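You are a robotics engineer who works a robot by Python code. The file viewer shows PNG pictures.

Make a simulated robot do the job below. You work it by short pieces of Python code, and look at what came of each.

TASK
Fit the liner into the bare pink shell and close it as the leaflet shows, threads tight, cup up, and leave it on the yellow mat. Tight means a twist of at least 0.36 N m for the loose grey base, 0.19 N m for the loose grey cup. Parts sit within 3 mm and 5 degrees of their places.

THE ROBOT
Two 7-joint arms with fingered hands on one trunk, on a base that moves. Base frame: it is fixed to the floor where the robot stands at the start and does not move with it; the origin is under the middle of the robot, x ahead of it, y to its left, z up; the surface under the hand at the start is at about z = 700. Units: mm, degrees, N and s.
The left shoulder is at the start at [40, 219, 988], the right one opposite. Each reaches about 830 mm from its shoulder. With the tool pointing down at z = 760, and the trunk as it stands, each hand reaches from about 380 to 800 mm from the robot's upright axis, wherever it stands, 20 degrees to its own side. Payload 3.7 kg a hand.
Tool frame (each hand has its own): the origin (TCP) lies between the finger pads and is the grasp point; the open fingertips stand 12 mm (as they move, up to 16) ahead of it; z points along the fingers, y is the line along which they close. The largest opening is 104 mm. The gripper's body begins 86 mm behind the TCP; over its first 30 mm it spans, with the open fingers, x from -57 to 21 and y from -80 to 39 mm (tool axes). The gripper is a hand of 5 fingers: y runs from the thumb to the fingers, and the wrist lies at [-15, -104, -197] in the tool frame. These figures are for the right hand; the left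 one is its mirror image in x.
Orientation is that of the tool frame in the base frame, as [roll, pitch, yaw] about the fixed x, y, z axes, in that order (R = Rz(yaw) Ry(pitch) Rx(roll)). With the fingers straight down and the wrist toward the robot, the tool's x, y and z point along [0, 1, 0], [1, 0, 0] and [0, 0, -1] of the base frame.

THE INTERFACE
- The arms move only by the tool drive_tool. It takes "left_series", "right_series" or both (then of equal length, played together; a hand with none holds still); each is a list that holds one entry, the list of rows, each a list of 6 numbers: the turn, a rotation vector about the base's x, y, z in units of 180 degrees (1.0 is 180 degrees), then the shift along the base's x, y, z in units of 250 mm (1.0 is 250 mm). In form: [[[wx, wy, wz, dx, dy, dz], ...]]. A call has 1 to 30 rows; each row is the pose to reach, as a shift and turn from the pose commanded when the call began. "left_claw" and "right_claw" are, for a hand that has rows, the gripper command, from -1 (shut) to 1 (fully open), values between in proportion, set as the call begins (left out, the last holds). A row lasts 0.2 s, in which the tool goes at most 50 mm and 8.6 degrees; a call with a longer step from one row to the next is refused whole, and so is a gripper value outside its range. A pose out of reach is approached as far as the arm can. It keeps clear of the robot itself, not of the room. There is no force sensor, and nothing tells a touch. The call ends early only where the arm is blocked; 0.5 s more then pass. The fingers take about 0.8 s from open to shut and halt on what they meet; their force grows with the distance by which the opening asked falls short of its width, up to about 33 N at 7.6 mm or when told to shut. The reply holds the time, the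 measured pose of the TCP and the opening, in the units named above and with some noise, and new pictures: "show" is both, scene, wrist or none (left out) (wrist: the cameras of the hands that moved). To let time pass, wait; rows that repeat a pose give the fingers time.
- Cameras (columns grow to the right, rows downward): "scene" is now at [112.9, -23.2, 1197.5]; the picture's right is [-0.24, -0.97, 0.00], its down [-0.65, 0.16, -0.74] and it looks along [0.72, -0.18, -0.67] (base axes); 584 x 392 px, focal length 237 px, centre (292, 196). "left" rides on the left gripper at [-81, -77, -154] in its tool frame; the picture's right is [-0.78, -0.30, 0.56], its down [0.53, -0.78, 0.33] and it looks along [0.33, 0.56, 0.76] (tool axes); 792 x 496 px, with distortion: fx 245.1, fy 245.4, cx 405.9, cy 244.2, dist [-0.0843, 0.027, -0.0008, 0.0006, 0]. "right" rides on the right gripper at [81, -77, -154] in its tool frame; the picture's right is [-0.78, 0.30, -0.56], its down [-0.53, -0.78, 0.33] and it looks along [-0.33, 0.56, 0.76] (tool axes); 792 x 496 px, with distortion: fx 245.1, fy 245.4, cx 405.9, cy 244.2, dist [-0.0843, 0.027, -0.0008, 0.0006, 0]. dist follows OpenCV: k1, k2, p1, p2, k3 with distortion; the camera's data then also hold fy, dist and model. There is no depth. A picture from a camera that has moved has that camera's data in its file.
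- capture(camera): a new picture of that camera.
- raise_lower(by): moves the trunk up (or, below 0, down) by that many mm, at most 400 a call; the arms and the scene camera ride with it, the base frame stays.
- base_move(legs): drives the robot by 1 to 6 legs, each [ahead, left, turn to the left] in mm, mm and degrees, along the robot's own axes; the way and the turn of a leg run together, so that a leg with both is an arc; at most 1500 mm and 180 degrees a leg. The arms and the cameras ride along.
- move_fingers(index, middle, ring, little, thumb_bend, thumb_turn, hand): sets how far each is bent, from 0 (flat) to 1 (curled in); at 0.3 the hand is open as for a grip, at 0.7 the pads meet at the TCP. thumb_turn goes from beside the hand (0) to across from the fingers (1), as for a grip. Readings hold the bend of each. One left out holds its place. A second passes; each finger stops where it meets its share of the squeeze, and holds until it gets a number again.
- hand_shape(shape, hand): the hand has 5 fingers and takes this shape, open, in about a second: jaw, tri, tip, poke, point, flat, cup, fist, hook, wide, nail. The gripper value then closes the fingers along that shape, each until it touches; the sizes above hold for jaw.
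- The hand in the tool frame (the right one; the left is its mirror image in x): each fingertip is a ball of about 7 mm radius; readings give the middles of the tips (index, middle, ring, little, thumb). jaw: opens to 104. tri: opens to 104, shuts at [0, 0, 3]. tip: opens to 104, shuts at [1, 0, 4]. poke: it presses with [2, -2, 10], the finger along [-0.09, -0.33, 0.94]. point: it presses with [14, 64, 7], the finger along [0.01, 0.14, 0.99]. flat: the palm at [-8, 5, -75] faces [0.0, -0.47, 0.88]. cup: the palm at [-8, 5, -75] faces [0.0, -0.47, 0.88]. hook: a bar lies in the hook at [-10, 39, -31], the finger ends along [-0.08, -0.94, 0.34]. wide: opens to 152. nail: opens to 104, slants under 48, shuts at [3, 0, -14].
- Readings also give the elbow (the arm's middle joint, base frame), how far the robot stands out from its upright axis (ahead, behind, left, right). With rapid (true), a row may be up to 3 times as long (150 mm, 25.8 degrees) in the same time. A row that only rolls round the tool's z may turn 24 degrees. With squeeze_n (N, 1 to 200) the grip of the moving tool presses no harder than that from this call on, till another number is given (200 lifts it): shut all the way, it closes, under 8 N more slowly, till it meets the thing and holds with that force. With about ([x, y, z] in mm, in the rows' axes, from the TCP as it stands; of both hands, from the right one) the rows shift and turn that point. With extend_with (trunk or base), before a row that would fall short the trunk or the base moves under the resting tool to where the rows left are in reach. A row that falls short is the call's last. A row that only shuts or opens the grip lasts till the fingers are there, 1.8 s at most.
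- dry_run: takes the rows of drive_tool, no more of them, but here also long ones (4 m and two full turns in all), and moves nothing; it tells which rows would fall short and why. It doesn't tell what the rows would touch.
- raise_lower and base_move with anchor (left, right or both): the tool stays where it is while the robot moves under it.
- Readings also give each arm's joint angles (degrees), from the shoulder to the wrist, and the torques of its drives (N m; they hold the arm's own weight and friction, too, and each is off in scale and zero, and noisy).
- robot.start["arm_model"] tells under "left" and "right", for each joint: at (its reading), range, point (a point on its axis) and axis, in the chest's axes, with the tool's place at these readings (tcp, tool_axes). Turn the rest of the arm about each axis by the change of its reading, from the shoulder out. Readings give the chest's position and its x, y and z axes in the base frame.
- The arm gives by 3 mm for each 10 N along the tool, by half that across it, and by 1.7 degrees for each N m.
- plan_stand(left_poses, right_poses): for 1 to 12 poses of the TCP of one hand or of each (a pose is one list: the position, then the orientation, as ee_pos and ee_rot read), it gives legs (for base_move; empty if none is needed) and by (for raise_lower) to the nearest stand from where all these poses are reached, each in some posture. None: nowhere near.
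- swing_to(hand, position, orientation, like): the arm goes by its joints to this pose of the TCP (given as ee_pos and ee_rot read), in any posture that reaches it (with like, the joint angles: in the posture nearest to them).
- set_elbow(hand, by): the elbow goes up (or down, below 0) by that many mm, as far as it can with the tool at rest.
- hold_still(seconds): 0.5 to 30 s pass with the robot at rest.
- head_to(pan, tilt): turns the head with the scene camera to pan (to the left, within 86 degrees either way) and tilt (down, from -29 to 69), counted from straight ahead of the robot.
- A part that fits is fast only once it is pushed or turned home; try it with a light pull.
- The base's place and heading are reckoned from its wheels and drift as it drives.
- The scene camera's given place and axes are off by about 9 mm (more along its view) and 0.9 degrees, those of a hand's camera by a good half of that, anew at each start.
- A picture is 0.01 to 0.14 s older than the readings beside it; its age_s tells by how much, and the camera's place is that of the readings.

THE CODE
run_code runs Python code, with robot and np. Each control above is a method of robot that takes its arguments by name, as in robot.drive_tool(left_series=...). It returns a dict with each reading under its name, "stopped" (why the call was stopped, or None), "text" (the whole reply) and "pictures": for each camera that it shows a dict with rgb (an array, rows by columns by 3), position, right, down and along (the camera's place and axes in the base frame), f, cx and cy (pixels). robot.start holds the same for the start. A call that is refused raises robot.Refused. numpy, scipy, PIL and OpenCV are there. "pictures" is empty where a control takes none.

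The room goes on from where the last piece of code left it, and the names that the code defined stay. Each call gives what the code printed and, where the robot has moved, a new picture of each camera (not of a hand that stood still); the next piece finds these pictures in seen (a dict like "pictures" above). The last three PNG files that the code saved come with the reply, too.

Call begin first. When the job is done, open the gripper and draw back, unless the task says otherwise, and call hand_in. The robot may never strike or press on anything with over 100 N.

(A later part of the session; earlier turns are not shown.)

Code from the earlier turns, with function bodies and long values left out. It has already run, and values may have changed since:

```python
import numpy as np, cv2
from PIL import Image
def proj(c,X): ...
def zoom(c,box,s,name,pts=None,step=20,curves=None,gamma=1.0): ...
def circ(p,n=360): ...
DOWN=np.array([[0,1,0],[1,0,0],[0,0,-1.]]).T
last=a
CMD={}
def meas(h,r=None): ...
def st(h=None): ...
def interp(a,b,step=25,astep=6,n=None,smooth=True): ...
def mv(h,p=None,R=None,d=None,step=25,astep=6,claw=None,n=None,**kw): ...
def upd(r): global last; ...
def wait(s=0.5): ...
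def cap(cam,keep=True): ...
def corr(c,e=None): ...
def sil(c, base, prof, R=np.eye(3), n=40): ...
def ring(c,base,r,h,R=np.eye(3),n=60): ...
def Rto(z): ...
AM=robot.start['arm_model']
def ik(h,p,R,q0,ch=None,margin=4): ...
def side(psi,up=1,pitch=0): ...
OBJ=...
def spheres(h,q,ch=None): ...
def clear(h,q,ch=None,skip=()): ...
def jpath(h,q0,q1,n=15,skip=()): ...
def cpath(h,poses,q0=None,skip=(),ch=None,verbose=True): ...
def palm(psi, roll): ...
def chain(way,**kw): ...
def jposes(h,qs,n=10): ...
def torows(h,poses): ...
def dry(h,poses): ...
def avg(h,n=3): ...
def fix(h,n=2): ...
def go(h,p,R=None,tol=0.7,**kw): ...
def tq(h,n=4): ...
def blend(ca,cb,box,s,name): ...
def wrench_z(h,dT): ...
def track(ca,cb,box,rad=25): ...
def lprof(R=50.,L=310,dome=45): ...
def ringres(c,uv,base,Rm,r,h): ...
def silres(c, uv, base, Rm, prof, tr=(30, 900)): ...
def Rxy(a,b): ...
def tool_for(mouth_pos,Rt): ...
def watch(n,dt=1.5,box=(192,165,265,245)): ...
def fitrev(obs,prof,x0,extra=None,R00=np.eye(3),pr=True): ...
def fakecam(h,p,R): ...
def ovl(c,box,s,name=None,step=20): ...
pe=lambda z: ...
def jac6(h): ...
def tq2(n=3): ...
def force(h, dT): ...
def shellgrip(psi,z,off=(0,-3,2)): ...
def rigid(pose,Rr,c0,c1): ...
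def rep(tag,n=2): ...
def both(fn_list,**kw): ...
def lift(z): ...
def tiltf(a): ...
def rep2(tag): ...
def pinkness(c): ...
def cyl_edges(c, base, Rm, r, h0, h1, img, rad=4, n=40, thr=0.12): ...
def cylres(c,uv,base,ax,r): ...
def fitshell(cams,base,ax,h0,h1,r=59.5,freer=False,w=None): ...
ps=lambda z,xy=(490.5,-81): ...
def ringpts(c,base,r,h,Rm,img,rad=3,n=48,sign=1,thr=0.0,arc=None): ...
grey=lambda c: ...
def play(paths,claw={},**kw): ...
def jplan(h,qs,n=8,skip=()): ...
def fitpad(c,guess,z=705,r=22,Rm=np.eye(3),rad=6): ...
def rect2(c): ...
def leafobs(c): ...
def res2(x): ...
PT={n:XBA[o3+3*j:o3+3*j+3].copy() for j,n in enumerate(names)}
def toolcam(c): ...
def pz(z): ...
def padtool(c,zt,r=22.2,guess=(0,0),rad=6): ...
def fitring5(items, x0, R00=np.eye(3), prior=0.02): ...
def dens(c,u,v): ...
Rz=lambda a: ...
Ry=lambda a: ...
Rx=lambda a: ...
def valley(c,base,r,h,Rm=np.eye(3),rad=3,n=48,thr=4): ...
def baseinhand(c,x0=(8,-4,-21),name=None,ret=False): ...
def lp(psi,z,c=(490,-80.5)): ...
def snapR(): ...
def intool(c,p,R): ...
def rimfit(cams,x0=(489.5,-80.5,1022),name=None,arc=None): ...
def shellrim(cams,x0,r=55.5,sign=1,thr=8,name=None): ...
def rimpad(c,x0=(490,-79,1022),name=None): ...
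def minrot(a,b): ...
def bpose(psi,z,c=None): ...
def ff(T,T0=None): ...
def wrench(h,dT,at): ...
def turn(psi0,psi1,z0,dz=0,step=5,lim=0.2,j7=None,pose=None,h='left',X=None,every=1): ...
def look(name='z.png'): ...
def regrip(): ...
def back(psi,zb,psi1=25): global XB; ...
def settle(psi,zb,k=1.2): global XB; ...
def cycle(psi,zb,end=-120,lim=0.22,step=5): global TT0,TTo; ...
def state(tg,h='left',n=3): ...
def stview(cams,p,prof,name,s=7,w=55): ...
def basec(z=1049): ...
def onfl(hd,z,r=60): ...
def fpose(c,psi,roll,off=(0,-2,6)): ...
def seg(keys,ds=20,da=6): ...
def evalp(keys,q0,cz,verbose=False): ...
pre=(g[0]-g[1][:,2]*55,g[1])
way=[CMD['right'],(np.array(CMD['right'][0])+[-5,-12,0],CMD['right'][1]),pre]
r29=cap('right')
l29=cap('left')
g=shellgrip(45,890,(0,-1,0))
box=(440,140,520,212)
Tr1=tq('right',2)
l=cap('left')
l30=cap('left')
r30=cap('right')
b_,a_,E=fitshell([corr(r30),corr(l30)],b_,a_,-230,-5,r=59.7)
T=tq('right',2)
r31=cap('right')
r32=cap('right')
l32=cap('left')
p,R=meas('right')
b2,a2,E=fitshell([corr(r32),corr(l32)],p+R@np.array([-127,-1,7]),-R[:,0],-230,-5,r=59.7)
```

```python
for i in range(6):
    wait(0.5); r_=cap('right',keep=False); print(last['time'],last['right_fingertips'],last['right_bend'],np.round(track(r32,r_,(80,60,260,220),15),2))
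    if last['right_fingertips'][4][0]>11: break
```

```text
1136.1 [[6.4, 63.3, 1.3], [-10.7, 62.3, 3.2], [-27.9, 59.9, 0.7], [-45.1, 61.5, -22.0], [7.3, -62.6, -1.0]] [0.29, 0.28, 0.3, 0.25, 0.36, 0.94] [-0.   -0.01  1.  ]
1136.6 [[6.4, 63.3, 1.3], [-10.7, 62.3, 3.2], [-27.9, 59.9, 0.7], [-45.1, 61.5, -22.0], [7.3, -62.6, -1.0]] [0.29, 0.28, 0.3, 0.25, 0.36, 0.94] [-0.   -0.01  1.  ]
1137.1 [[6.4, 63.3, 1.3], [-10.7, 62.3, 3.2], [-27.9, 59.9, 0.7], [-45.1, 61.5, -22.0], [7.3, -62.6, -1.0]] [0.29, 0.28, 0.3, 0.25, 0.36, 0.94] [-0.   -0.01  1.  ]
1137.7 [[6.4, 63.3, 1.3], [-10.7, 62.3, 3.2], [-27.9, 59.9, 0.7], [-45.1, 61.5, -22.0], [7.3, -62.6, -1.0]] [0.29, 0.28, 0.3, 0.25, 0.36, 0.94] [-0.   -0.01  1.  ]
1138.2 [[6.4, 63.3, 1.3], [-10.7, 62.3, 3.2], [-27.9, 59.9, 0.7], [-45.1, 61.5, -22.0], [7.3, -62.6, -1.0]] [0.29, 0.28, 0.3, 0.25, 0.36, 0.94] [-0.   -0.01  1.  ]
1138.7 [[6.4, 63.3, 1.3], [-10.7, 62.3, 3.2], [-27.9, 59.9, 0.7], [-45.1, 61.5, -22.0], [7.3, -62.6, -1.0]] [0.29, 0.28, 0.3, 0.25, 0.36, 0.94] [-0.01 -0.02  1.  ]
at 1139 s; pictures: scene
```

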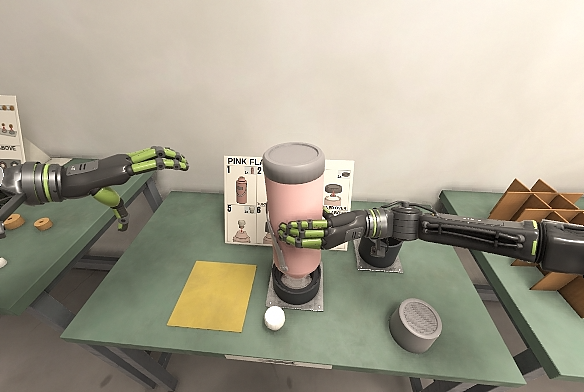

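```python
v=((500,430,960),Rz(-75)@Ry(-40)@DOWN)
way=[CMD['left'],((500,330,1050),CMD['left'][1]),v]
cpath('left',chain(way)); print(proj(fakecam('left',*v),[[495,150,702],[495,150,1050],[480,0,960]]))
play({'left':chain(way,step=20)}); st('left')
del OBJ['shell']; OBJ['holder']=(491,-81.5,70,700,756)
fix('right',1); p,R=CMD['right']; c0=p+R@np.array([0,-2,6]); print(c0)
keys=[(*c0,45,180),(480,-50,985,47,150),(475,-10,975,50,90),(480,40,945,54,35),(490,110,915,60,0),(497,150,900,62,0)]
print(evalp(keys+[(497,150,863,62,0)],last['right_joint angles'],last['chest position'][2],True))
FP=[fpose(k[:3],k[3],k[4]) for k in seg(keys,10,3.5)]
def flaskclear(poses,ax=np.array([-0.99,-0.06,0.09])):
    best={}
    ex=(PT['TR']-PT['TL']);W=np.linalg.norm(ex);ex/=W; ey=PT['BL']-PT['TL'];H=np.linalg.norm(ey);ey/=H
    for p,R in poses:
        c=p+R@np.array([0,-3,6]); a=R@ax; Rm=Rto(a/np.linalg.norm(a))
        P=np.vstack([circ([0,0,h,r_],24)@Rm.T+c for h,r_ in ((161,62),(80,62),(0,68),(-120,68),(-184,30))])
        ds={'table':(P[:,2]-702).min()}
        d=P-PT['TL']; ds['leaf']=np.linalg.norm(d-np.outer(np.clip(d@ex,0,W),ex)-np.outer(np.clip(d@ey,0,H),ey),axis=1).min()
        ds['torso']=(P[:,0]-170).min(); ds['lefthand']=np.linalg.norm(P-CMD['left'][0],axis=1).min()-95
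        for k,(x,y,R_,z0,z1) in OBJ.items():
            ds[k]=np.hypot(np.maximum(np.hypot(P[:,0]-x,P[:,1]-y)-R_,0),np.maximum(P[:,2]-z1,0)).min()
        for k,v_ in ds.items(): best[k]=min(best.get(k,999),round(v_))
    return best
print(len(FP),flaskclear(FP)); print(dry('right',FP[2::3]))
```

```text
left end q [  63.   55.  -49.   31.  143. -103.  -97.] margin (12, 6) ikerr 0.0 {}
[[536.19 288.07]
 [430.53 133.85]
 [477.8  155.2 ]]
left pos [499.6 430.8 957.6] rpy [140.2   0.2  15.4] w 151.7 err [-0.4  0.8 -2.4] [0.14 0.25 0.4 ] 
   q [62.8, 56.9, -50.0, 33.3, 144.0, -101.9, -96.1] tq [11.06, 7.41, 4.5, 3.27, 1.1, 0.19, -0.05] bend [0.14, 0.16, 0.13, 0.0, 0.0, 1.0] elbow [206.4, 479.0, 1067.3]
[493.65 -76.75 979.81]
[489. -68. 982.  46. 170.] [ 71.  57. -96. 101.  17.  43. -28.] 0.0 {}
[485. -59. 983.  46. 160.] [ 67.  55. -94. 100.  24.  45. -27.] 0.0 {}
[480. -50. 985.  47. 150.] [ 64.  54. -92. 100.  30.  47. -26.] 0.0 {}
[479. -43. 983.  48. 140.] [ 60.  52. -91.  99.  36.  50. -24.] 0.0 {}
[478. -37. 982.  48. 130.] [ 57.  50. -90.  99.  41.  52. -22.] 0.0 {}
[478. -30. 980.  48. 120.] [ 54.  48. -88.  99.  47.  53. -20.] 0.0 {}
[477. -23. 978.  49. 110.] [ 51.  46. -87.  99.  53.  54. -19.] 0.0 {}
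[476. -17. 977.  50. 100.] [ 48.  44. -86. 100.  59.  55. -17.] 0.0 {}
[475. -10. 975.  50.  90.] [ 45.  42. -84. 101.  65.  55. -16.] 0.0 {}
[476.   0. 969.  51.  79.] [ 42.  39. -83. 102.  71.  55. -14.] 0.0 {}
[477.  10. 963.  52.  68.] [ 39.  36. -81. 103.  78.  55. -12.] 0.0 {}
[478.  20. 957.  52.  57.] [ 37.  34. -80. 104.  85.  55. -11.] 0.0 {}
[479.  30. 951.  53.  46.] [ 35.  31. -78. 105.  93.  55. -10.] 0.0 {}
[480.  40. 945.  54.  35.] [ 33.  29. -76. 106. 101.  54. -10.] 0.0 {}
[483.  63. 935.  56.  23.] [ 32.  25. -75. 106. 110.  53.  -9.] 0.0 {'cup': (58, 'upper')}
[487.  87. 925.  58.  12.] [ 31.  21. -73. 105. 120.  52.  -9.] 0.0 {'cup': (54, 'upper')}
[490. 110. 915.  60.   0.] [ 31.  17. -72. 103. 131.  51.  -9.] 0.0 {'cup': (53, 'upper')}
[494. 130. 908.  61.   0.] [ 32.  14. -73.  99. 129.  49.  -7.] 0.0 {'cup': (55, 'upper')}
[497. 150. 900.  62.   0.] [ 32.  11. -73.  95. 128.  48.  -6.] 0.0 {}
[497. 150. 863.  62.   0.] [ 30.  10. -74.  88. 120.  45.   2.] 0.0 {'stopper': (50, 'wrist')}
(33, np.float64(0.0), 43, array([ 30.,  10., -74.,  88., 120.,  45.,   2.]))
59 {'table': 31, 'leaf': 94, 'torso': 137, 'lefthand': 124, 'cup': 222, 'stopper': 60, 'lholder': 182, 'holder': 22}
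every row is in reach
at 1143 s; pictures: scene, left
```

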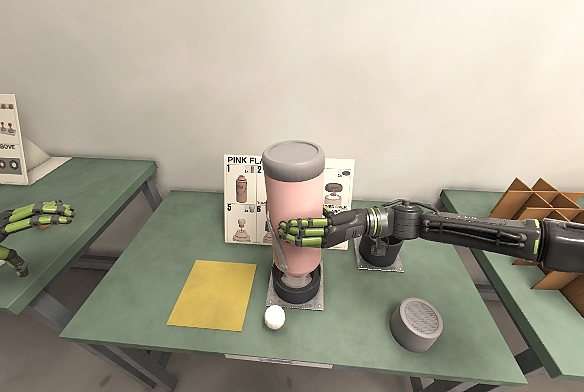

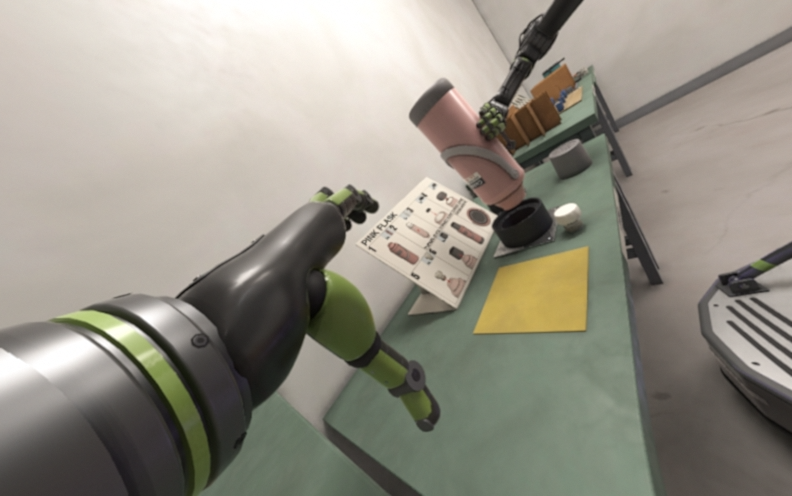

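```python
keys=[(*c0,45,180),(480,-50,988,47,150),(475,-10,980,50,90),(480,45,965,54,35),(490,115,930,60,0),(497,150,905,62,0)]
KS=seg(keys,10,3.5); FP=[fpose(k[:3],k[3],k[4]) for k in KS]; print(flaskclear(FP),len(FP))
idx=0; prev=r32
def advance(n):
    global idx,prev
    play({'right':FP[idx:idx+n]}); idx+=n; r_=cap('right'); ft=last['right_fingertips']
    print(np.round(KS[min(idx,len(KS))-1]),ft,last['right_width'],np.round(track(r32,r_,(130,90,330,260),30),1),np.round(last['right_joint angles'])); prev=r_
    return ft[4][0]<12 and last['right_width']>100
for n in (5,5,6,6,6):
    if not advance(n): break
```

```text
{'table': 36, 'leaf': 103, 'torso': 137, 'lefthand': 122, 'cup': 222, 'stopper': 63, 'lholder': 183, 'holder': 38} 59
[486. -62. 984.  46. 163.] [[6.5, 61.7, 0.4], [-10.7, 62.3, 3.2], [-27.9, 59.9, 0.7], [-45.1, 61.5, -22.0], [6.7, -64.0, 0.3]] 111.0 [0.1 0.  0.9] [ 68.  57. -94. 102.  21.  43. -28.]
[480. -48. 988.  47. 147.] [[6.5, 61.7, 0.4], [-10.7, 62.3, 3.2], [-27.8, 58.7, -0.2], [-45.1, 61.5, -22.0], [6.7, -64.0, 0.3]] 111.0 [-10.9  10.9   0.7] [ 62.  54. -91. 101.  32.  48. -26.]
[478. -34. 985.  48. 127.] [[6.5, 61.7, 0.4], [-10.4, 60.9, 2.5], [-27.8, 58.7, -0.2], [-45.1, 61.5, -22.0], [6.7, -64.0, 0.3]] 110.9 [-3.1  5.9  0.7] [ 55.  50. -88. 100.  43.  51. -22.]
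[476. -21. 982.  49. 107.] [[6.5, 61.7, 0.4], [-10.4, 60.9, 2.5], [-27.8, 58.7, -0.2], [-45.1, 61.5, -22.0], [6.0, -64.5, 0.0]] 110.5 [-0.9  9.   0.6] [ 50.  46. -86. 102.  56.  54. -20.]
[475.  -7. 979.  50.  87.] [[5.7, 61.4, 0.7], [-10.4, 60.9, 2.5], [-27.8, 58.7, -0.2], [-45.1, 61.5, -22.0], [4.7, -64.4, -0.2]] 110.0 [-5.  26.4  0.4] [ 43.  42. -83. 104.  68.  54. -17.]
at 1152 s; pictures: scene, right
```

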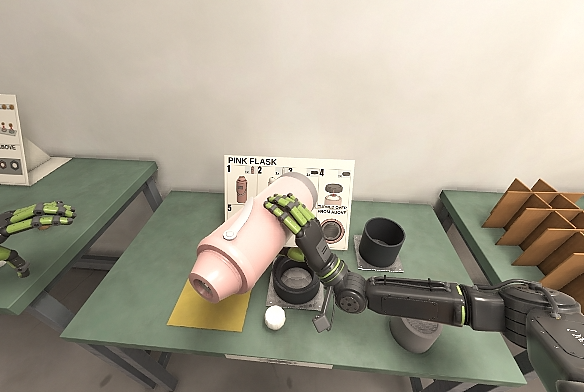

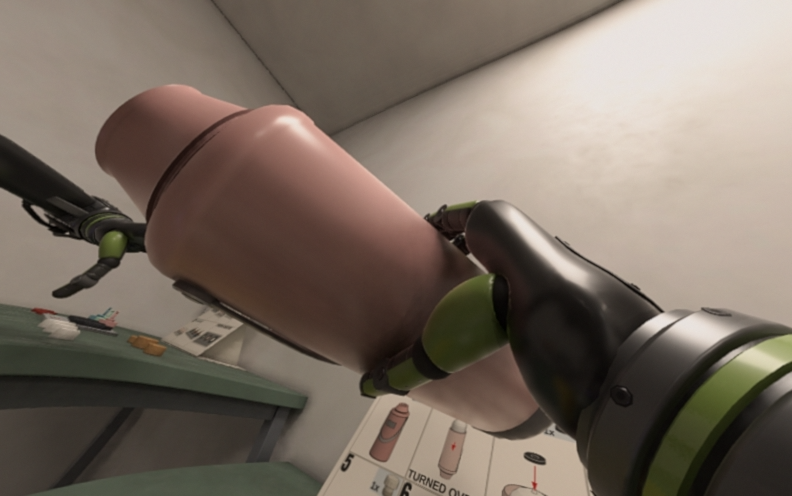

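```python
for n in (6,6,6,6,7):
    if not advance(n): break
print(idx,len(FP)); wait(0.5); st('right')
r33=cap('right'); l33=cap('left'); s33=cap('scene')
p,R=meas('right'); b2,a2,E=fitshell([corr(r33),corr(l33),corr(s33)],p+R@np.array([0,-3,6]),R[:,0],-120,110,r=59.7); print(R.T@(b2-p),R.T@a2)
```

```text
[477.  14. 973.  52.  66.] [[5.7, 61.4, 0.7], [-11.6, 61.2, 2.8], [-28.5, 59.7, 0.2], [-45.1, 61.5, -22.0], [2.6, -63.7, 0.3]] 109.7 [30.  30.   0.2] [ 39.  37. -80. 106.  82.  55. -15.]
[479.  35. 968.  53.  45.] [[5.3, 60.6, 0.4], [-11.6, 61.2, 2.8], [-28.5, 59.7, 0.2], [-45.1, 61.5, -22.0], [0.3, -64.6, 0.2]] 109.8 [-30.  -30.    0.3] [ 35.  32. -77. 109.  96.  54. -14.]
[483.  64. 955.  56.  25.] [[5.3, 60.6, 0.4], [-11.6, 61.2, 2.8], [-28.1, 60.9, -0.2], [-45.1, 61.5, -22.0], [-1.1, -64.3, -0.3]] 109.3 [-30.  -30.    0.1] [ 32.  25. -74. 109. 112.  54. -14.]
[488. 102. 936.  59.   6.] [[5.3, 60.6, 0.4], [-12.2, 62.2, 3.3], [-28.1, 60.9, -0.2], [-45.1, 61.5, -22.0], [-0.6, -62.8, 0.3]] 109.1 [-30.  -30.   -0.1] [ 32.  19. -72. 107. 128.  53. -13.]
[497. 150. 905.  62.   0.] [[5.3, 60.6, 0.4], [-12.2, 62.2, 3.3], [-28.1, 60.9, -0.2], [-45.1, 61.5, -22.0], [-2.6, -63.0, -0.3]] 109.1 [-30.  -30.   -0.1] [ 32.  11. -72.  97. 129.  49.  -8.]
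59 59
right pos [494.1 143.7 905.7] rpy [-174.8  -89.4   56.7] w 109.1 err [-1.85 -0.06  0.7 ] [-0.5   0.33 -0.1 ] 
   q [31.7, 11.2, -72.5, 97.1, 129.3, 49.1, -8.4] tq [13.95, -7.27, 4.53, 7.61, -1.36, -0.52, 0.17] bend [0.3, 0.29, 0.29, 0.25, 0.35, 0.98] elbow [210.9, -262.3, 880.2]
shell fit [496.72 153.03 905.52] [0.04 0.08 1.  ] r 59.7 [('right', 45, 0.55), ('left', 51, 1.77), ('scene', 32, 2.49)]
[-0.09 -2.08  9.46] [ 1.   -0.01  0.07]
at 1161 s; pictures: scene, right
```

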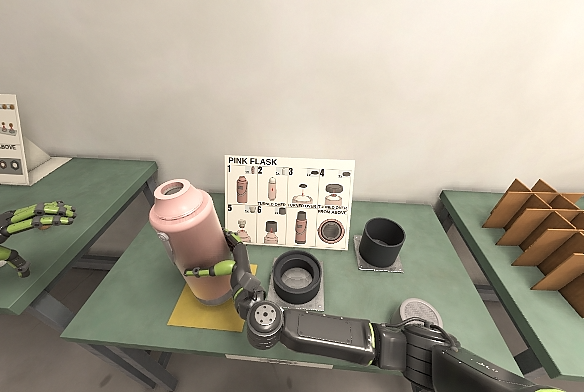

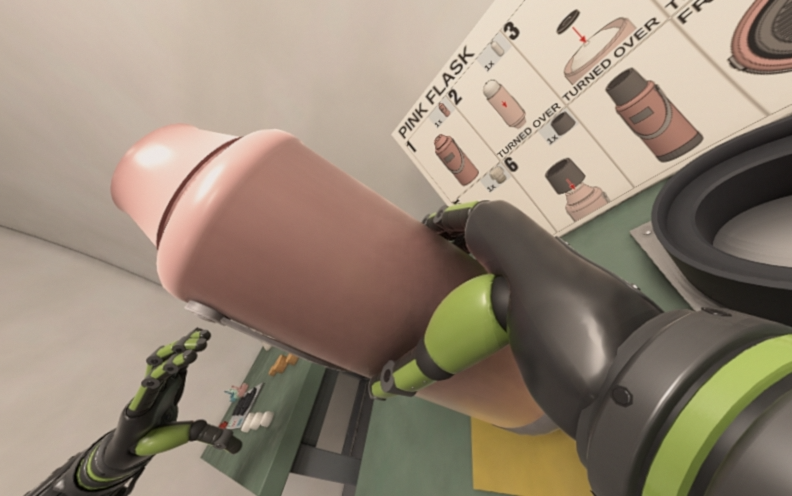

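```python
def flview(cams,b,a,hb,name,boxes):
    Rm=Rto(a); ims=[]
    for c,bx,s in zip(cams,*zip(*boxes)):
        c=corr(c); im=zoom(c,bx,s,None,curves=[sil(c,b,[(59.7,hb+33),(59.7,hb+270)],Rm),ring(c,b,56,hb,Rm),ring(c,b,59.7,hb+33,Rm),ring(c,b,27,hb+345,Rm)],step=0)
        ims.append(im)
    Hh=max(i.shape[0] for i in ims); Image.fromarray(np.hstack([np.pad(i,((0,Hh-i.shape[0]),(0,0),(0,0))) for i in ims])).save(name)
flview([l33,s33],b2,a2,-161,'z.png',[((390,90,600,340),4),((130,160,270,340),5.5)])
flview([r33],b2,a2,-161,'z2.png',[((80,100,600,470),2.5)])
```

```text
at 1161 s; pictures: z.png, z2.png
```

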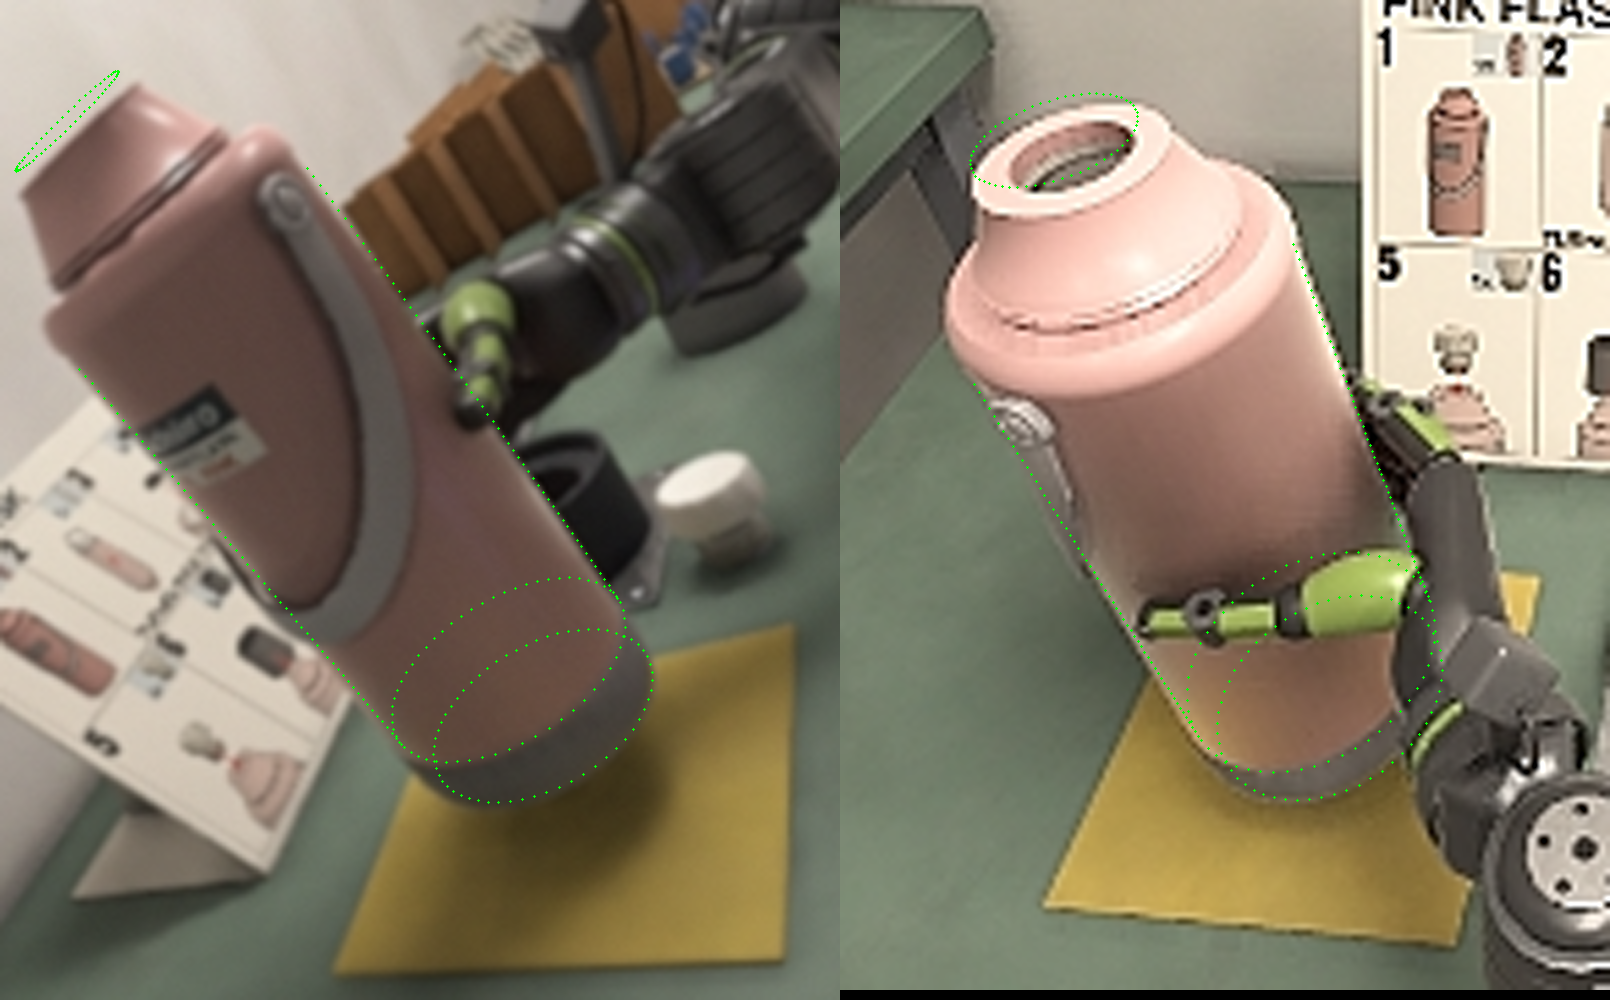

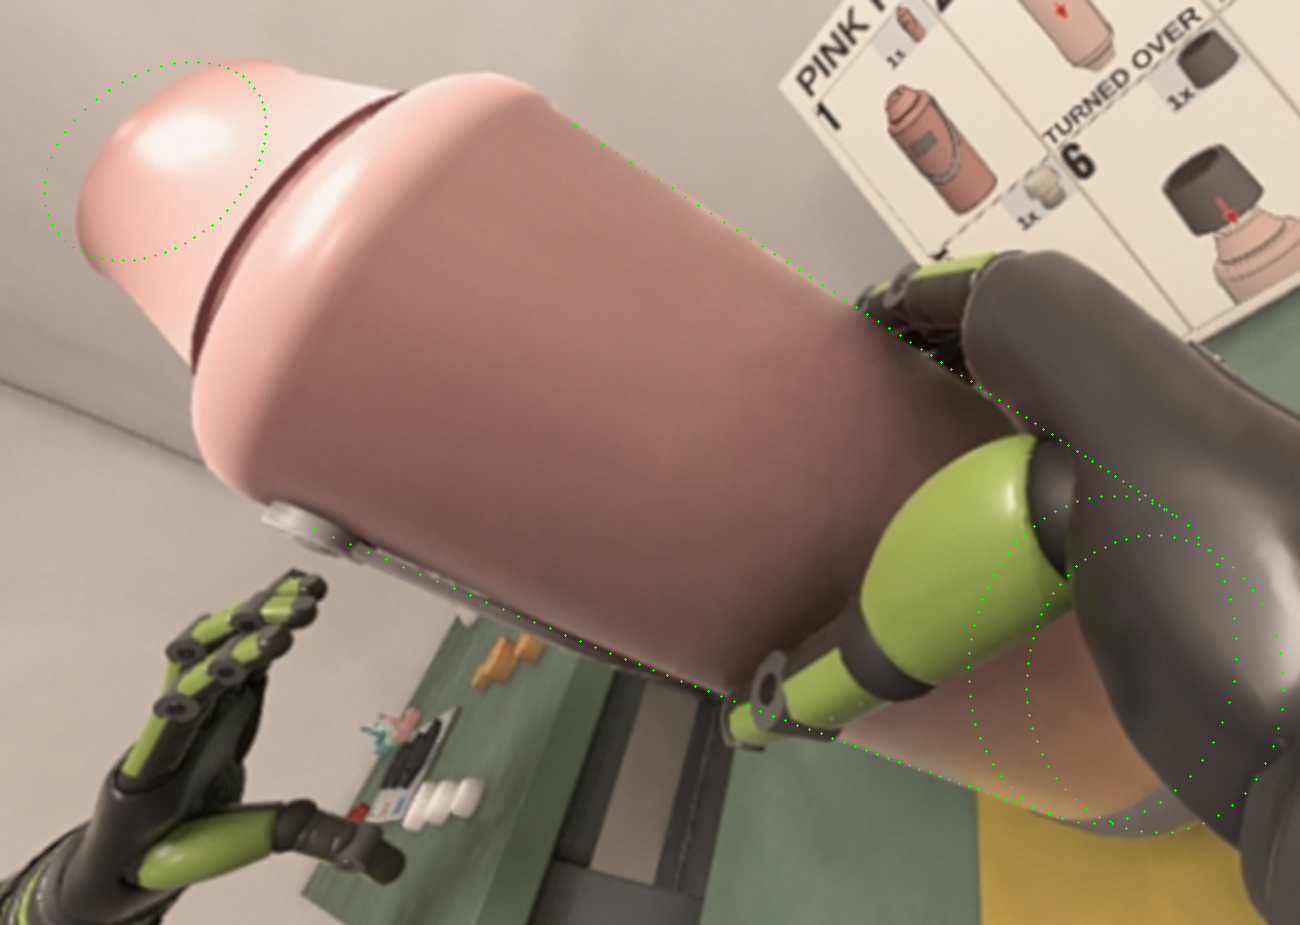

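```python
def level(b,a,target,hb=-163):
    bot=b+a*hb; Rr=minrot(a/np.linalg.norm(a),np.array([0,0,1.]))
    p,R=meas('right'); e=CMD['right'][0]-p
    tg=rigid(CMD['right'],Rr,bot+e,target); return tg
fix('right',1)
tg=level(b2,a2,(499,153,720)); path=interp(CMD['right'],tg,step=6,astep=1.5); cpath('right',path+[(tg[0]-[0,0,18],tg[1])])
play({'right':path}); wait(0.5); st('right')
r34=cap('right'); l34=cap('left'); s34=cap('scene')
b2,a2,E=fitshell([corr(r34),corr(l34),corr(s34)],(499,153,883),(0,0,1),-120,110,r=59.7); print(a2.round(4),last['right_fingertips'])
np.set_printoptions(precision=3); print(a2); np.set_printoptions(precision=2)
flview([l34,s34],b2,a2,-163,'z.png',[((390,90,600,340),4),((130,160,270,340),5.5)])
```

```text
right end q [ 28.   9. -73.  86. 112.  44.  11.] margin (32, 2) ikerr 0.001 {'table': (80, 'fore'), 'cup': (61, 'upper'), 'stopper': (42, 'wrist'), 'holder': (80, 'palm')}
right pos [496.4 143.7 882.3] rpy [  -4.   -85.3 -113.6] w 109.2 err [ 0.02  0.02 -0.18] [ 0.32 -0.2   0.49] 
   q [28.8, 9.8, -72.0, 89.4, 115.1, 44.6, 7.0] tq [14.13, -6.82, 4.27, 8.49, -1.27, 0.17, 0.12] bend [0.3, 0.29, 0.29, 0.25, 0.35, 0.98] elbow [201.1, -253.0, 871.2]
shell fit [499.4 154.3 883. ] [-0.   -0.01  1.  ] r 59.7 [('right', 46, 0.52), ('left', 50, 1.22), ('scene', 35, 3.02)]
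[-0.   -0.01  1.  ] [[5.3, 60.6, 0.4], [-12.2, 62.2, 3.3], [-28.1, 60.9, -0.2], [-45.1, 61.5, -22.0], [-2.6, -63.0, -0.3]]
[-0.003 -0.007  1.   ]
at 1163 s; pictures: scene, right, z.png
```

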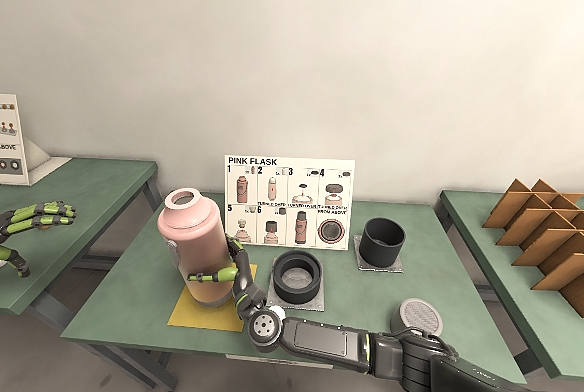

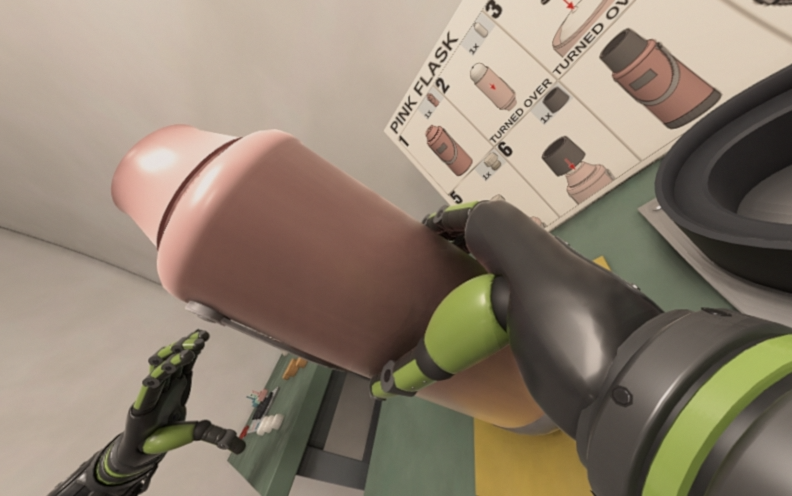

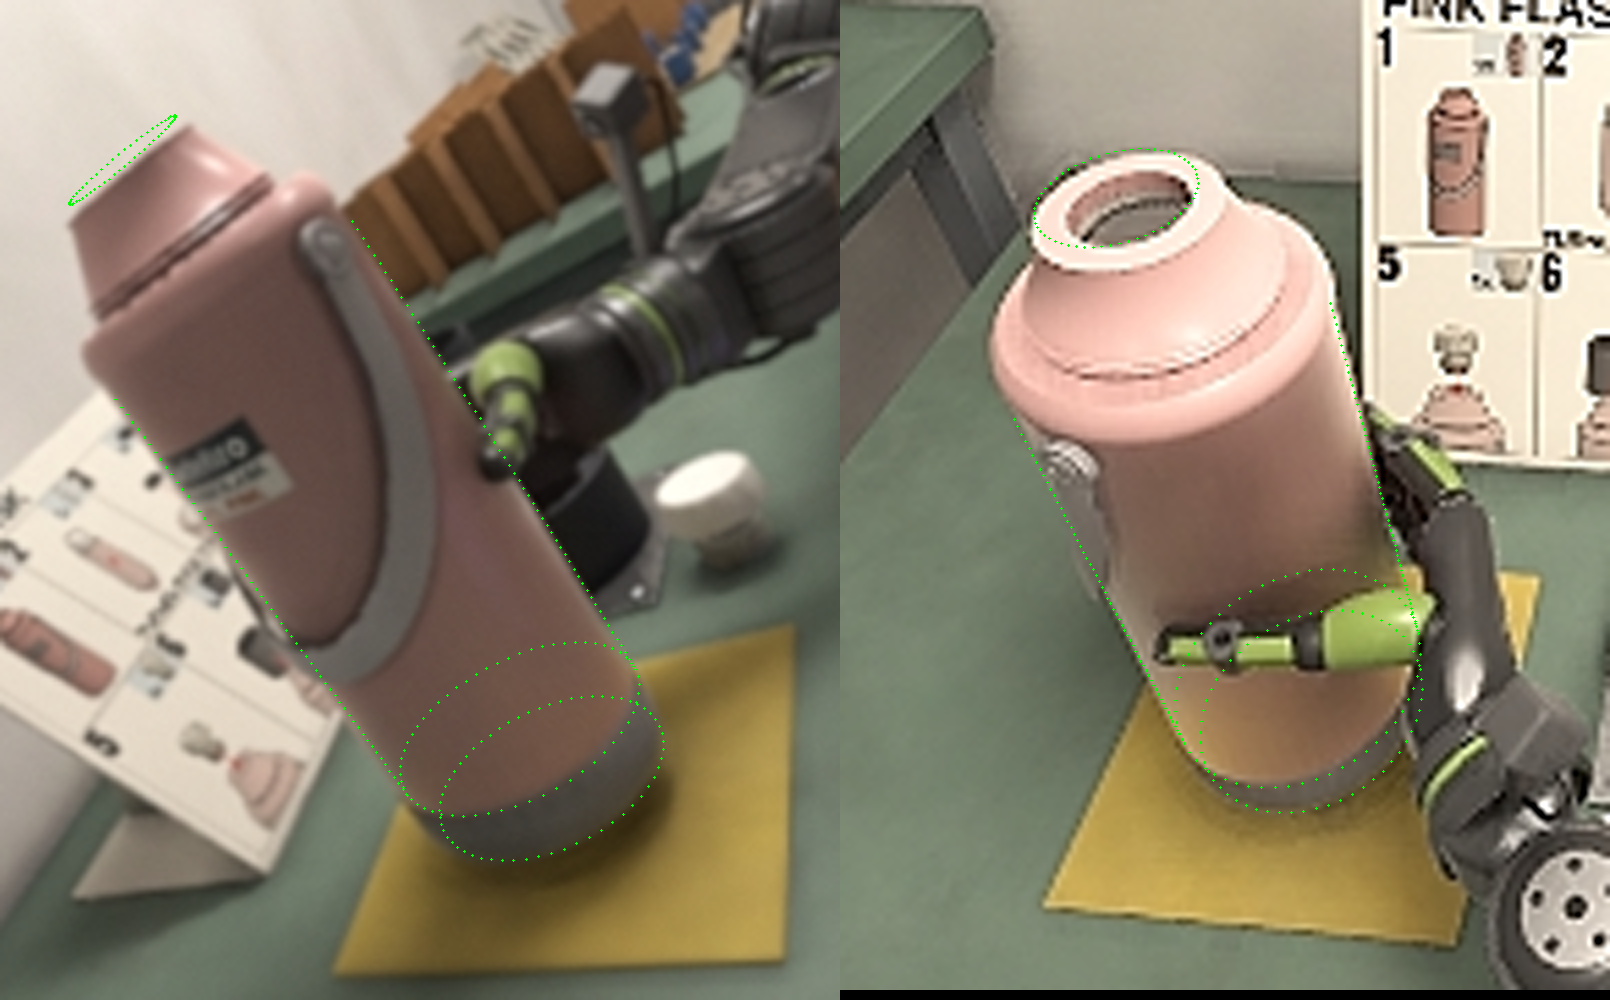

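```python
mv('right',d=[0,0,-11],step=4); T0=tq('right',3)
for i in range(9):
    mv('right',d=[0,0,-2],n=1); T=tq('right',2); f=force('right',T-T0); print(np.round(CMD['right'][0][2],1),np.round(meas('right')[0],1),f,last['right_fingertips'][4])
    if f[2]<-7.5: break
r35=cap('right'); l35=cap('left'); s35=cap('scene')
b2,a2,E=fitshell([corr(r35),corr(l35),corr(s35)],(499,153,865.4),(0,0,1),-120,110,r=59.7); print(np.degrees(a2[:2]))
flview([l35,s35],b2,a2,-163,'z.png',[((390,90,600,340),4),((130,160,270,340),5.5)])
```

```text
869.5 [496.1 143.7 869.2] [1.4  1.03 0.12] [-2.6, -63.0, -0.3]
867.5 [496.1 143.3 865.8] [1.07 0.37 0.08] [-2.6, -63.0, -0.3]
865.5 [497.4 142.9 865.5] [ 1.02  0.25 -0.05] [-2.6, -63.0, -0.3]
863.5 [495.7 143.4 864.4] [ 0.43 -0.74 -4.04] [-0.8, -63.1, -0.6]
861.5 [496.3 144.3 862.6] [-1.34 -2.77 -7.37] [-0.3, -63.7, -1.2]
859.5 [496.1 143.6 861. ] [ -2.39  -3.7  -10.13] [-0.3, -63.7, -1.2]
shell fit [498.45 154.98 865.4 ] [0. 0. 1.] r 59.7 [('right', 45, 0.56), ('left', 52, 0.9), ('scene', 30, 2.44)]
[0.12 0.13]
at 1175 s; pictures: scene, right, z.png
```

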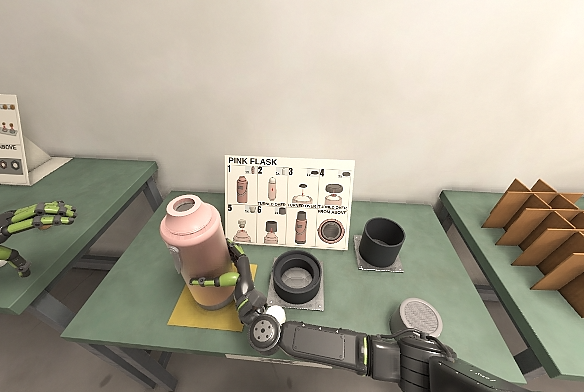

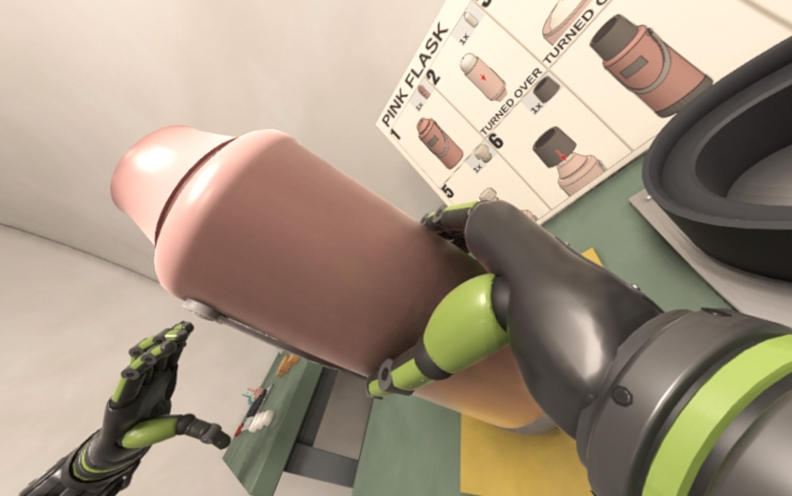

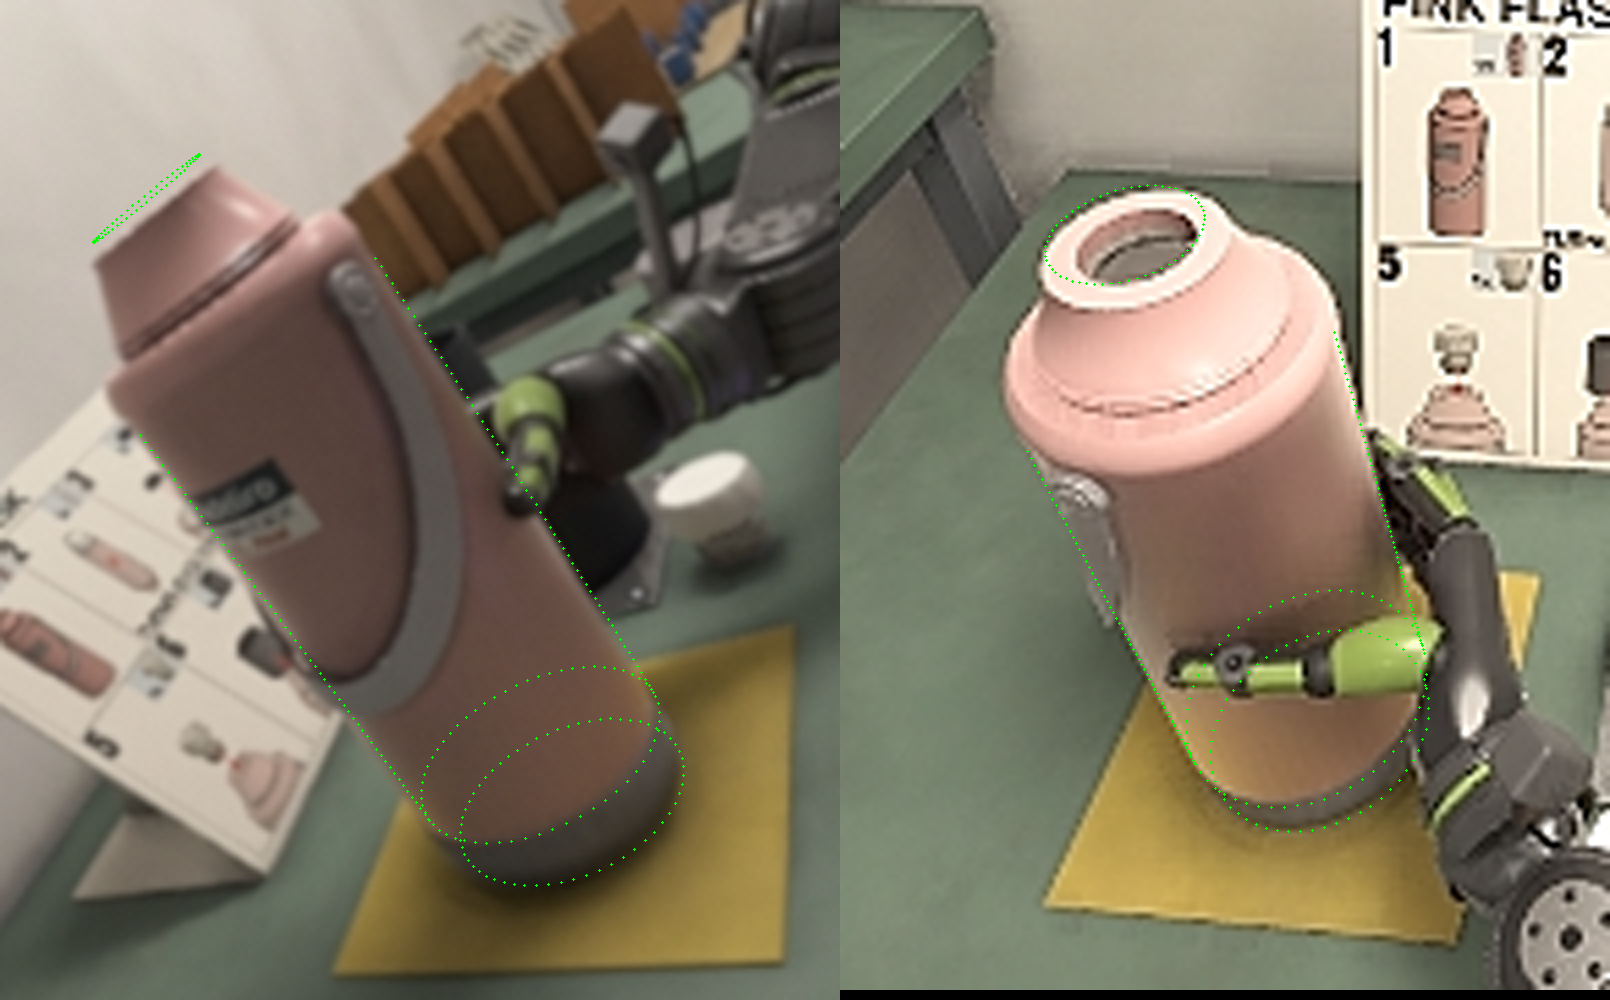

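```python
mv('right',d=[0.5,0.5,1.5],n=1)
mv('right',n=1,claw=0.75); wait(0.5); l=cap('left'); print(last['right_width'],track(l35,l,(410,125,480,200),8))
mv('right',n=1,claw=1.0); wait(0.5); l=cap('left'); print(last['right_width'],track(l35,l,(410,125,480,200),8))
OBJ['flask']=(498.5,155,62,700,1042)
fix('right',1); p,R=CMD['right']; zt=R[:,2].copy(); zt[2]=0; zt/=np.linalg.norm(zt)
way=[CMD['right'],(p-zt*30+[0,0,5],R),(p-zt*110+[0,0,45],R)]
cpath('right',chain(way),skip=('flask',)); play({'right':chain(way,step=10)}); wait(0.5)
r36=cap('right'); l36=cap('left'); s36=cap('scene'); print(track(l35,l36,(410,125,480,200),8)); st('right')
b2,a2,E=fitshell([corr(r36),corr(l36),corr(s36)],(499,154,865.4),(0,0,1),-120,110,r=59.7); print(np.degrees(a2[:2]))
```

```text
131.8 [0.18 0.36 1.  ]
151.4 [0.19 0.4  1.  ]
right end q [ 24.  29. -72. 112. 118.  48.   4.] margin (32, 4) ikerr 0.0 {'table': (79, 'fore'), 'cup': (57, 'upper'), 'stopper': (38, 'wrist'), 'holder': (67, 'palm'), 'flask': (76, 'wrist')}
[-0.25  0.52  1.  ]
right pos [445.3  48.1 905.1] rpy [  -3.3  -85.4 -114.6] w 151.4 err [ 0.09  0.4  -1.2 ] [0. 0. 0.] 
   q [23.4, 28.9, -71.5, 112.2, 118.0, 47.4, 3.9] tq [8.49, -0.3, 2.82, 5.51, -0.72, 0.01, -0.15] bend [0.14, 0.16, 0.13, 0.0, 0.0, 1.0] elbow [162.0, -352.5, 885.3]
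shell fit [496.88 154.48 865.4 ] [ 0.01 -0.01  1.  ] r 59.7 [('right', 53, 0.96), ('left', 48, 1.21), ('scene', 41, 2.15)]
[ 0.46 -0.42]
at 1183 s; pictures: scene, right
```

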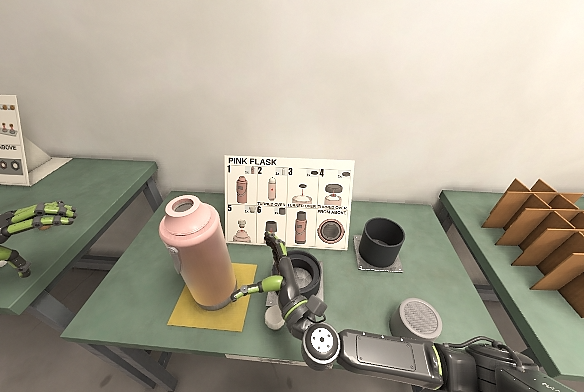

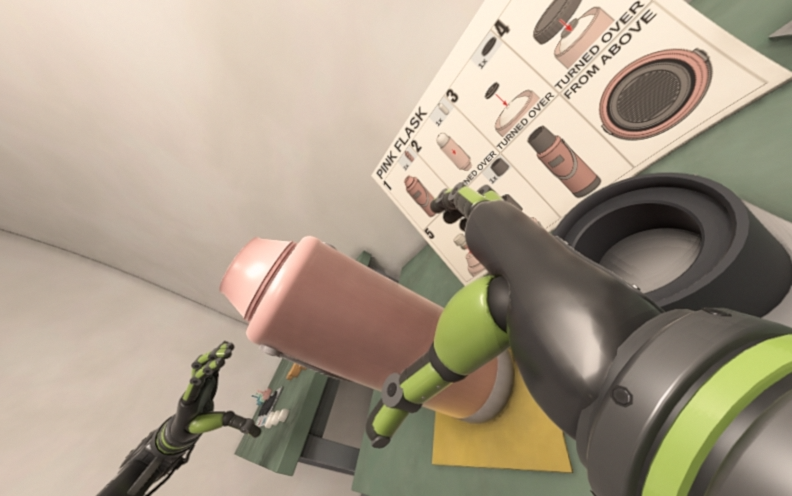

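```python
qtd=[75,50,-50,100,95,-70,0]
def yawrange(h,c,z,ch,q0,psi0,step):
    rg=np.array(AM[h]['range']); q,e=ik(h,(c[0],c[1],z),Rz(psi0)@DOWN,q0,ch); out={}
    for s in (1,-1):
        qq=q.copy(); ps=psi0
        while abs(ps-psi0)<200:
            q2,e=ik(h,(c[0],c[1],z),Rz(ps+s*step)@DOWN,qq,ch,margin=12)
            if e>0.01: break
            qq=q2; ps+=s*step
        out[s]=(ps,np.round(qq))
    return np.round(q),round(e,3),out
for by in (0,100,200):
  for cz in (1140,1200):
    ch=(np.array([1.5,by,cz]),np.eye(3)); print(by,cz,yawrange('right',(498,155),1075,ch,[95,10,-80,90,75,-75,30],50,5))
for psi in (20,45,70): 
    q,e=ik('right',(384,-3,742),Rz(psi)@DOWN,qtd); print('stopper',psi,np.round(q),e,clear('right',q,skip=('stopper',)))
for psi in (-60,-30,0,30): 
    q,e=ik('right',(308,-352,755),Rz(psi)@DOWN,qtd); print('cup',psi,np.round(q),e,clear('right',q,skip=('cup',)))
# left side grips (thumb up = tool x down for the mirrored hand)
for by in (0,150):
  ch=(np.array([1.5,by,1140]),np.eye(3))
  for psi in (-10,-30,-50,-70):
    for up,q0 in ((-1,[40,40,-80,100,130,50,0]),(1,[41,56,-75,110,44,15,-79])):
        q,e=ik('left',(498,155,915),side(psi,up),q0,ch); print('left',by,psi,up,np.round(q),round(e,3))
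```

```text
0 1140 (array([ 98.,   0., -76.,  75.,  78., -73.,  26.]), np.float64(0.075), {1: (110, array([104., -11., -90.,  36., 133., -82., -62.])), -1: (0, array([105., -10., -83.,  71.,  67., -92.,  79.]))})
0 1200 (array([ 92.,   2., -79.,  78.,  73., -68.,  28.]), np.float64(0.093), {1: (110, array([ 89., -11., -67.,  41., 104., -85., -58.])), -1: (-5, array([ 98., -11., -86.,  73.,  60., -94.,  87.]))})
100 1140 (array([ 96.,  18., -74.,  89.,  81., -74.,  23.]), np.float64(0.033), {1: (135, array([ 103.,   -5.,  -89.,   32.,  135., -103.,  -89.])), -1: (-50, array([ 121.,  -10., -107.,   68.,   95., -102.,  119.]))})
100 1200 (array([ 90.,  19., -78.,  93.,  76., -69.,  26.]), np.float64(0.03), {1: (145, array([ 101.,   -9., -105.,   28.,  145., -103., -104.])), -1: (-55, array([ 113.,  -11., -107.,   69.,   90., -103.,  128.]))})
200 1140 (array([ 94.,  33., -71.,  98.,  87., -75.,  16.]), np.float64(0.039), {1: (140, array([ 109.,   10., -105.,   47.,  148., -103.,  -99.])), -1: (-90, array([ 131.,  -10., -134.,   64.,  127., -103.,  138.]))})
200 1200 (array([ 89.,  35., -75., 101.,  82., -69.,  17.]), np.float64(0.022), {1: (150, array([ 104.,    8., -108.,   46.,  145., -103., -110.])), -1: (-100, array([ 122.,  -11., -134.,   62.,  126., -103.,  150.]))})
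stopper 20 [ 42.  27. -81. 115.  13. -78.  65.] 8.324373030967553e-05 {'table': (40, 'thumb'), 'leaf': (166, 'fing'), 'cup': (83, 'upper'), 'stopper': (99, 'wrist'), 'lholder': (215, 'upper'), 'holder': (-6, 'fing'), 'flask': (63, 'fing')}
stopper 45 [ 43.  32. -78. 113.  28. -60.  37.] 0.000911795901935839 {'table': (40, 'thumb'), 'leaf': (178, 'fing'), 'cup': (98, 'upper'), 'stopper': (99, 'wrist'), 'lholder': (222, 'fore'), 'holder': (26, 'fing'), 'flask': (47, 'fing')}
stopper 70 [ 46.  33. -76. 107.  53. -51.  -0.] 0.0004960234245896144 {'table': (40, 'thumb'), 'leaf': (202, 'fing'), 'cup': (111, 'upper'), 'stopper': (99, 'wrist'), 'lholder': (205, 'fore'), 'holder': (37, 'palm'), 'flask': (41, 'fing')}
cup -60 [ 32.  72. -74. 133.  20. -96. 128.] 1.0473947051082162e-06 {'table': (53, 'thumb'), 'leaf': (263, 'fing'), 'cup': (75, 'wrist'), 'stopper': (239, 'cam'), 'lholder': (139, 'fing'), 'holder': (184, 'cam'), 'flask': (336, 'cam')}
cup -30 [ 29.  83. -77. 135.   8. -70. 108.] 2.2528133538154804e-06 {'table': (53, 'thumb'), 'leaf': (227, 'fing'), 'cup': (75, 'wrist'), 'stopper': (251, 'cam'), 'lholder': (108, 'fing'), 'holder': (215, 'cam'), 'flask': (359, 'cam')}
cup 0 [ 32.  92. -83. 130.   4. -39.  87.] 9.32934766911602e-05 {'table': (53, 'thumb'), 'leaf': (203, 'fing'), 'cup': (75, 'wrist'), 'stopper': (292, 'cam'), 'lholder': (99, 'fing'), 'holder': (207, 'fing'), 'flask': (409, 'cam')}
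cup 30 [ 31.  94. -79. 122.  42. -13.  28.] 0.00010281147141218708 {'table': (53, 'thumb'), 'leaf': (199, 'fing'), 'cup': (75, 'wrist'), 'stopper': (273, 'fing'), 'lholder': (92, 'fing'), 'holder': (178, 'fing'), 'flask': (410, 'fing')}
left 0 -10 -1 [ 29.  30. -70. 113. 126.  99.  -4.] 0.0
left 0 -10 1 [ 23.  62. -53. 116.  56.  10. -91.] 0.0
left 0 -30 -1 [ 30.  45. -72. 120. 130.  77.   5.] 0.0
left 0 -30 1 [  70.   65. -106.  101.   31.   39.  -55.] 0.0
left 0 -50 -1 [ 33.  58. -74. 118. 125.  50.  20.] 0.0
left 0 -50 1 [  84.   54. -123.   82.   22.   66.  -42.] 0.0
left 0 -70 -1 [ 32.  62. -67. 109.  93.  24.  56.] 0.0
left 0 -70 1 [  83.   40. -125.   57.   17.   94.  -36.] 0.0
left 150 -10 -1 [ 32.   3. -75.  94. 120. 104.  -9.] 0.001
left 150 -10 1 [   8.   19.  -32.  115.   43.  -22. -109.] 0.0
left 150 -30 -1 [ 32.  18. -77. 107. 126.  86.  -7.] 0.0
left 150 -30 1 [ 55.  46. -86. 106.  40.  14. -70.] 0.0
left 150 -50 -1 [ 36.  32. -78. 113. 131.  63.   0.] 0.0
left 150 -50 1 [  77.   41. -111.   89.   25.   44.  -45.] 0.0
left 150 -70 -1 [ 41.  41. -78. 110. 127.  35.  14.] 0.0
left 150 -70 1 [  81.   29. -119.   66.   18.   73.  -35.] 0.0
at 1183 s; pictures: none, as the robot has not moved
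```

```python
R0_=CMD['right'][1]
w1=((420,-60,960),R0_); q1=cpath('right',chain([CMD['right'],w1]))
w3=((390,-60,900),Rz(50)@DOWN); q3,e=ik('right',*w3,[65,35,-70,115,70,-65,25]); print(np.round(q3),e)
play({'right':interp(CMD['right'],w1,step=20)})
path=jplan('right',[q3],n=12); print(len(path),dry('right',path[::2]))
```

```text
right end q [ 21.  52. -66. 131. 123.  46.   8.] margin (13, 4) ikerr 0.0 {'cup': (82, 'fore'), 'stopper': (99, 'palm'), 'holder': (97, 'palm'), 'flask': (91, 'thumb')}
[ 65.  46. -72. 128.  58. -68.  31.] 0.0005713945946488182
[[302, 55, 980], [389, -60, 900]]
   {'cup': (119, 'fore'), 'stopper': (147, 'fing'), 'holder': (144, 'fing'), 'flask': (66, 'fing')}
right end q [ 72.  47. -80. 128.  58. -63.  34.] margin (13, 4) ikerr 0.0 {'flask': (66, 'fing')}
36 every row is in reach
at 1185 s; pictures: scene, right
```

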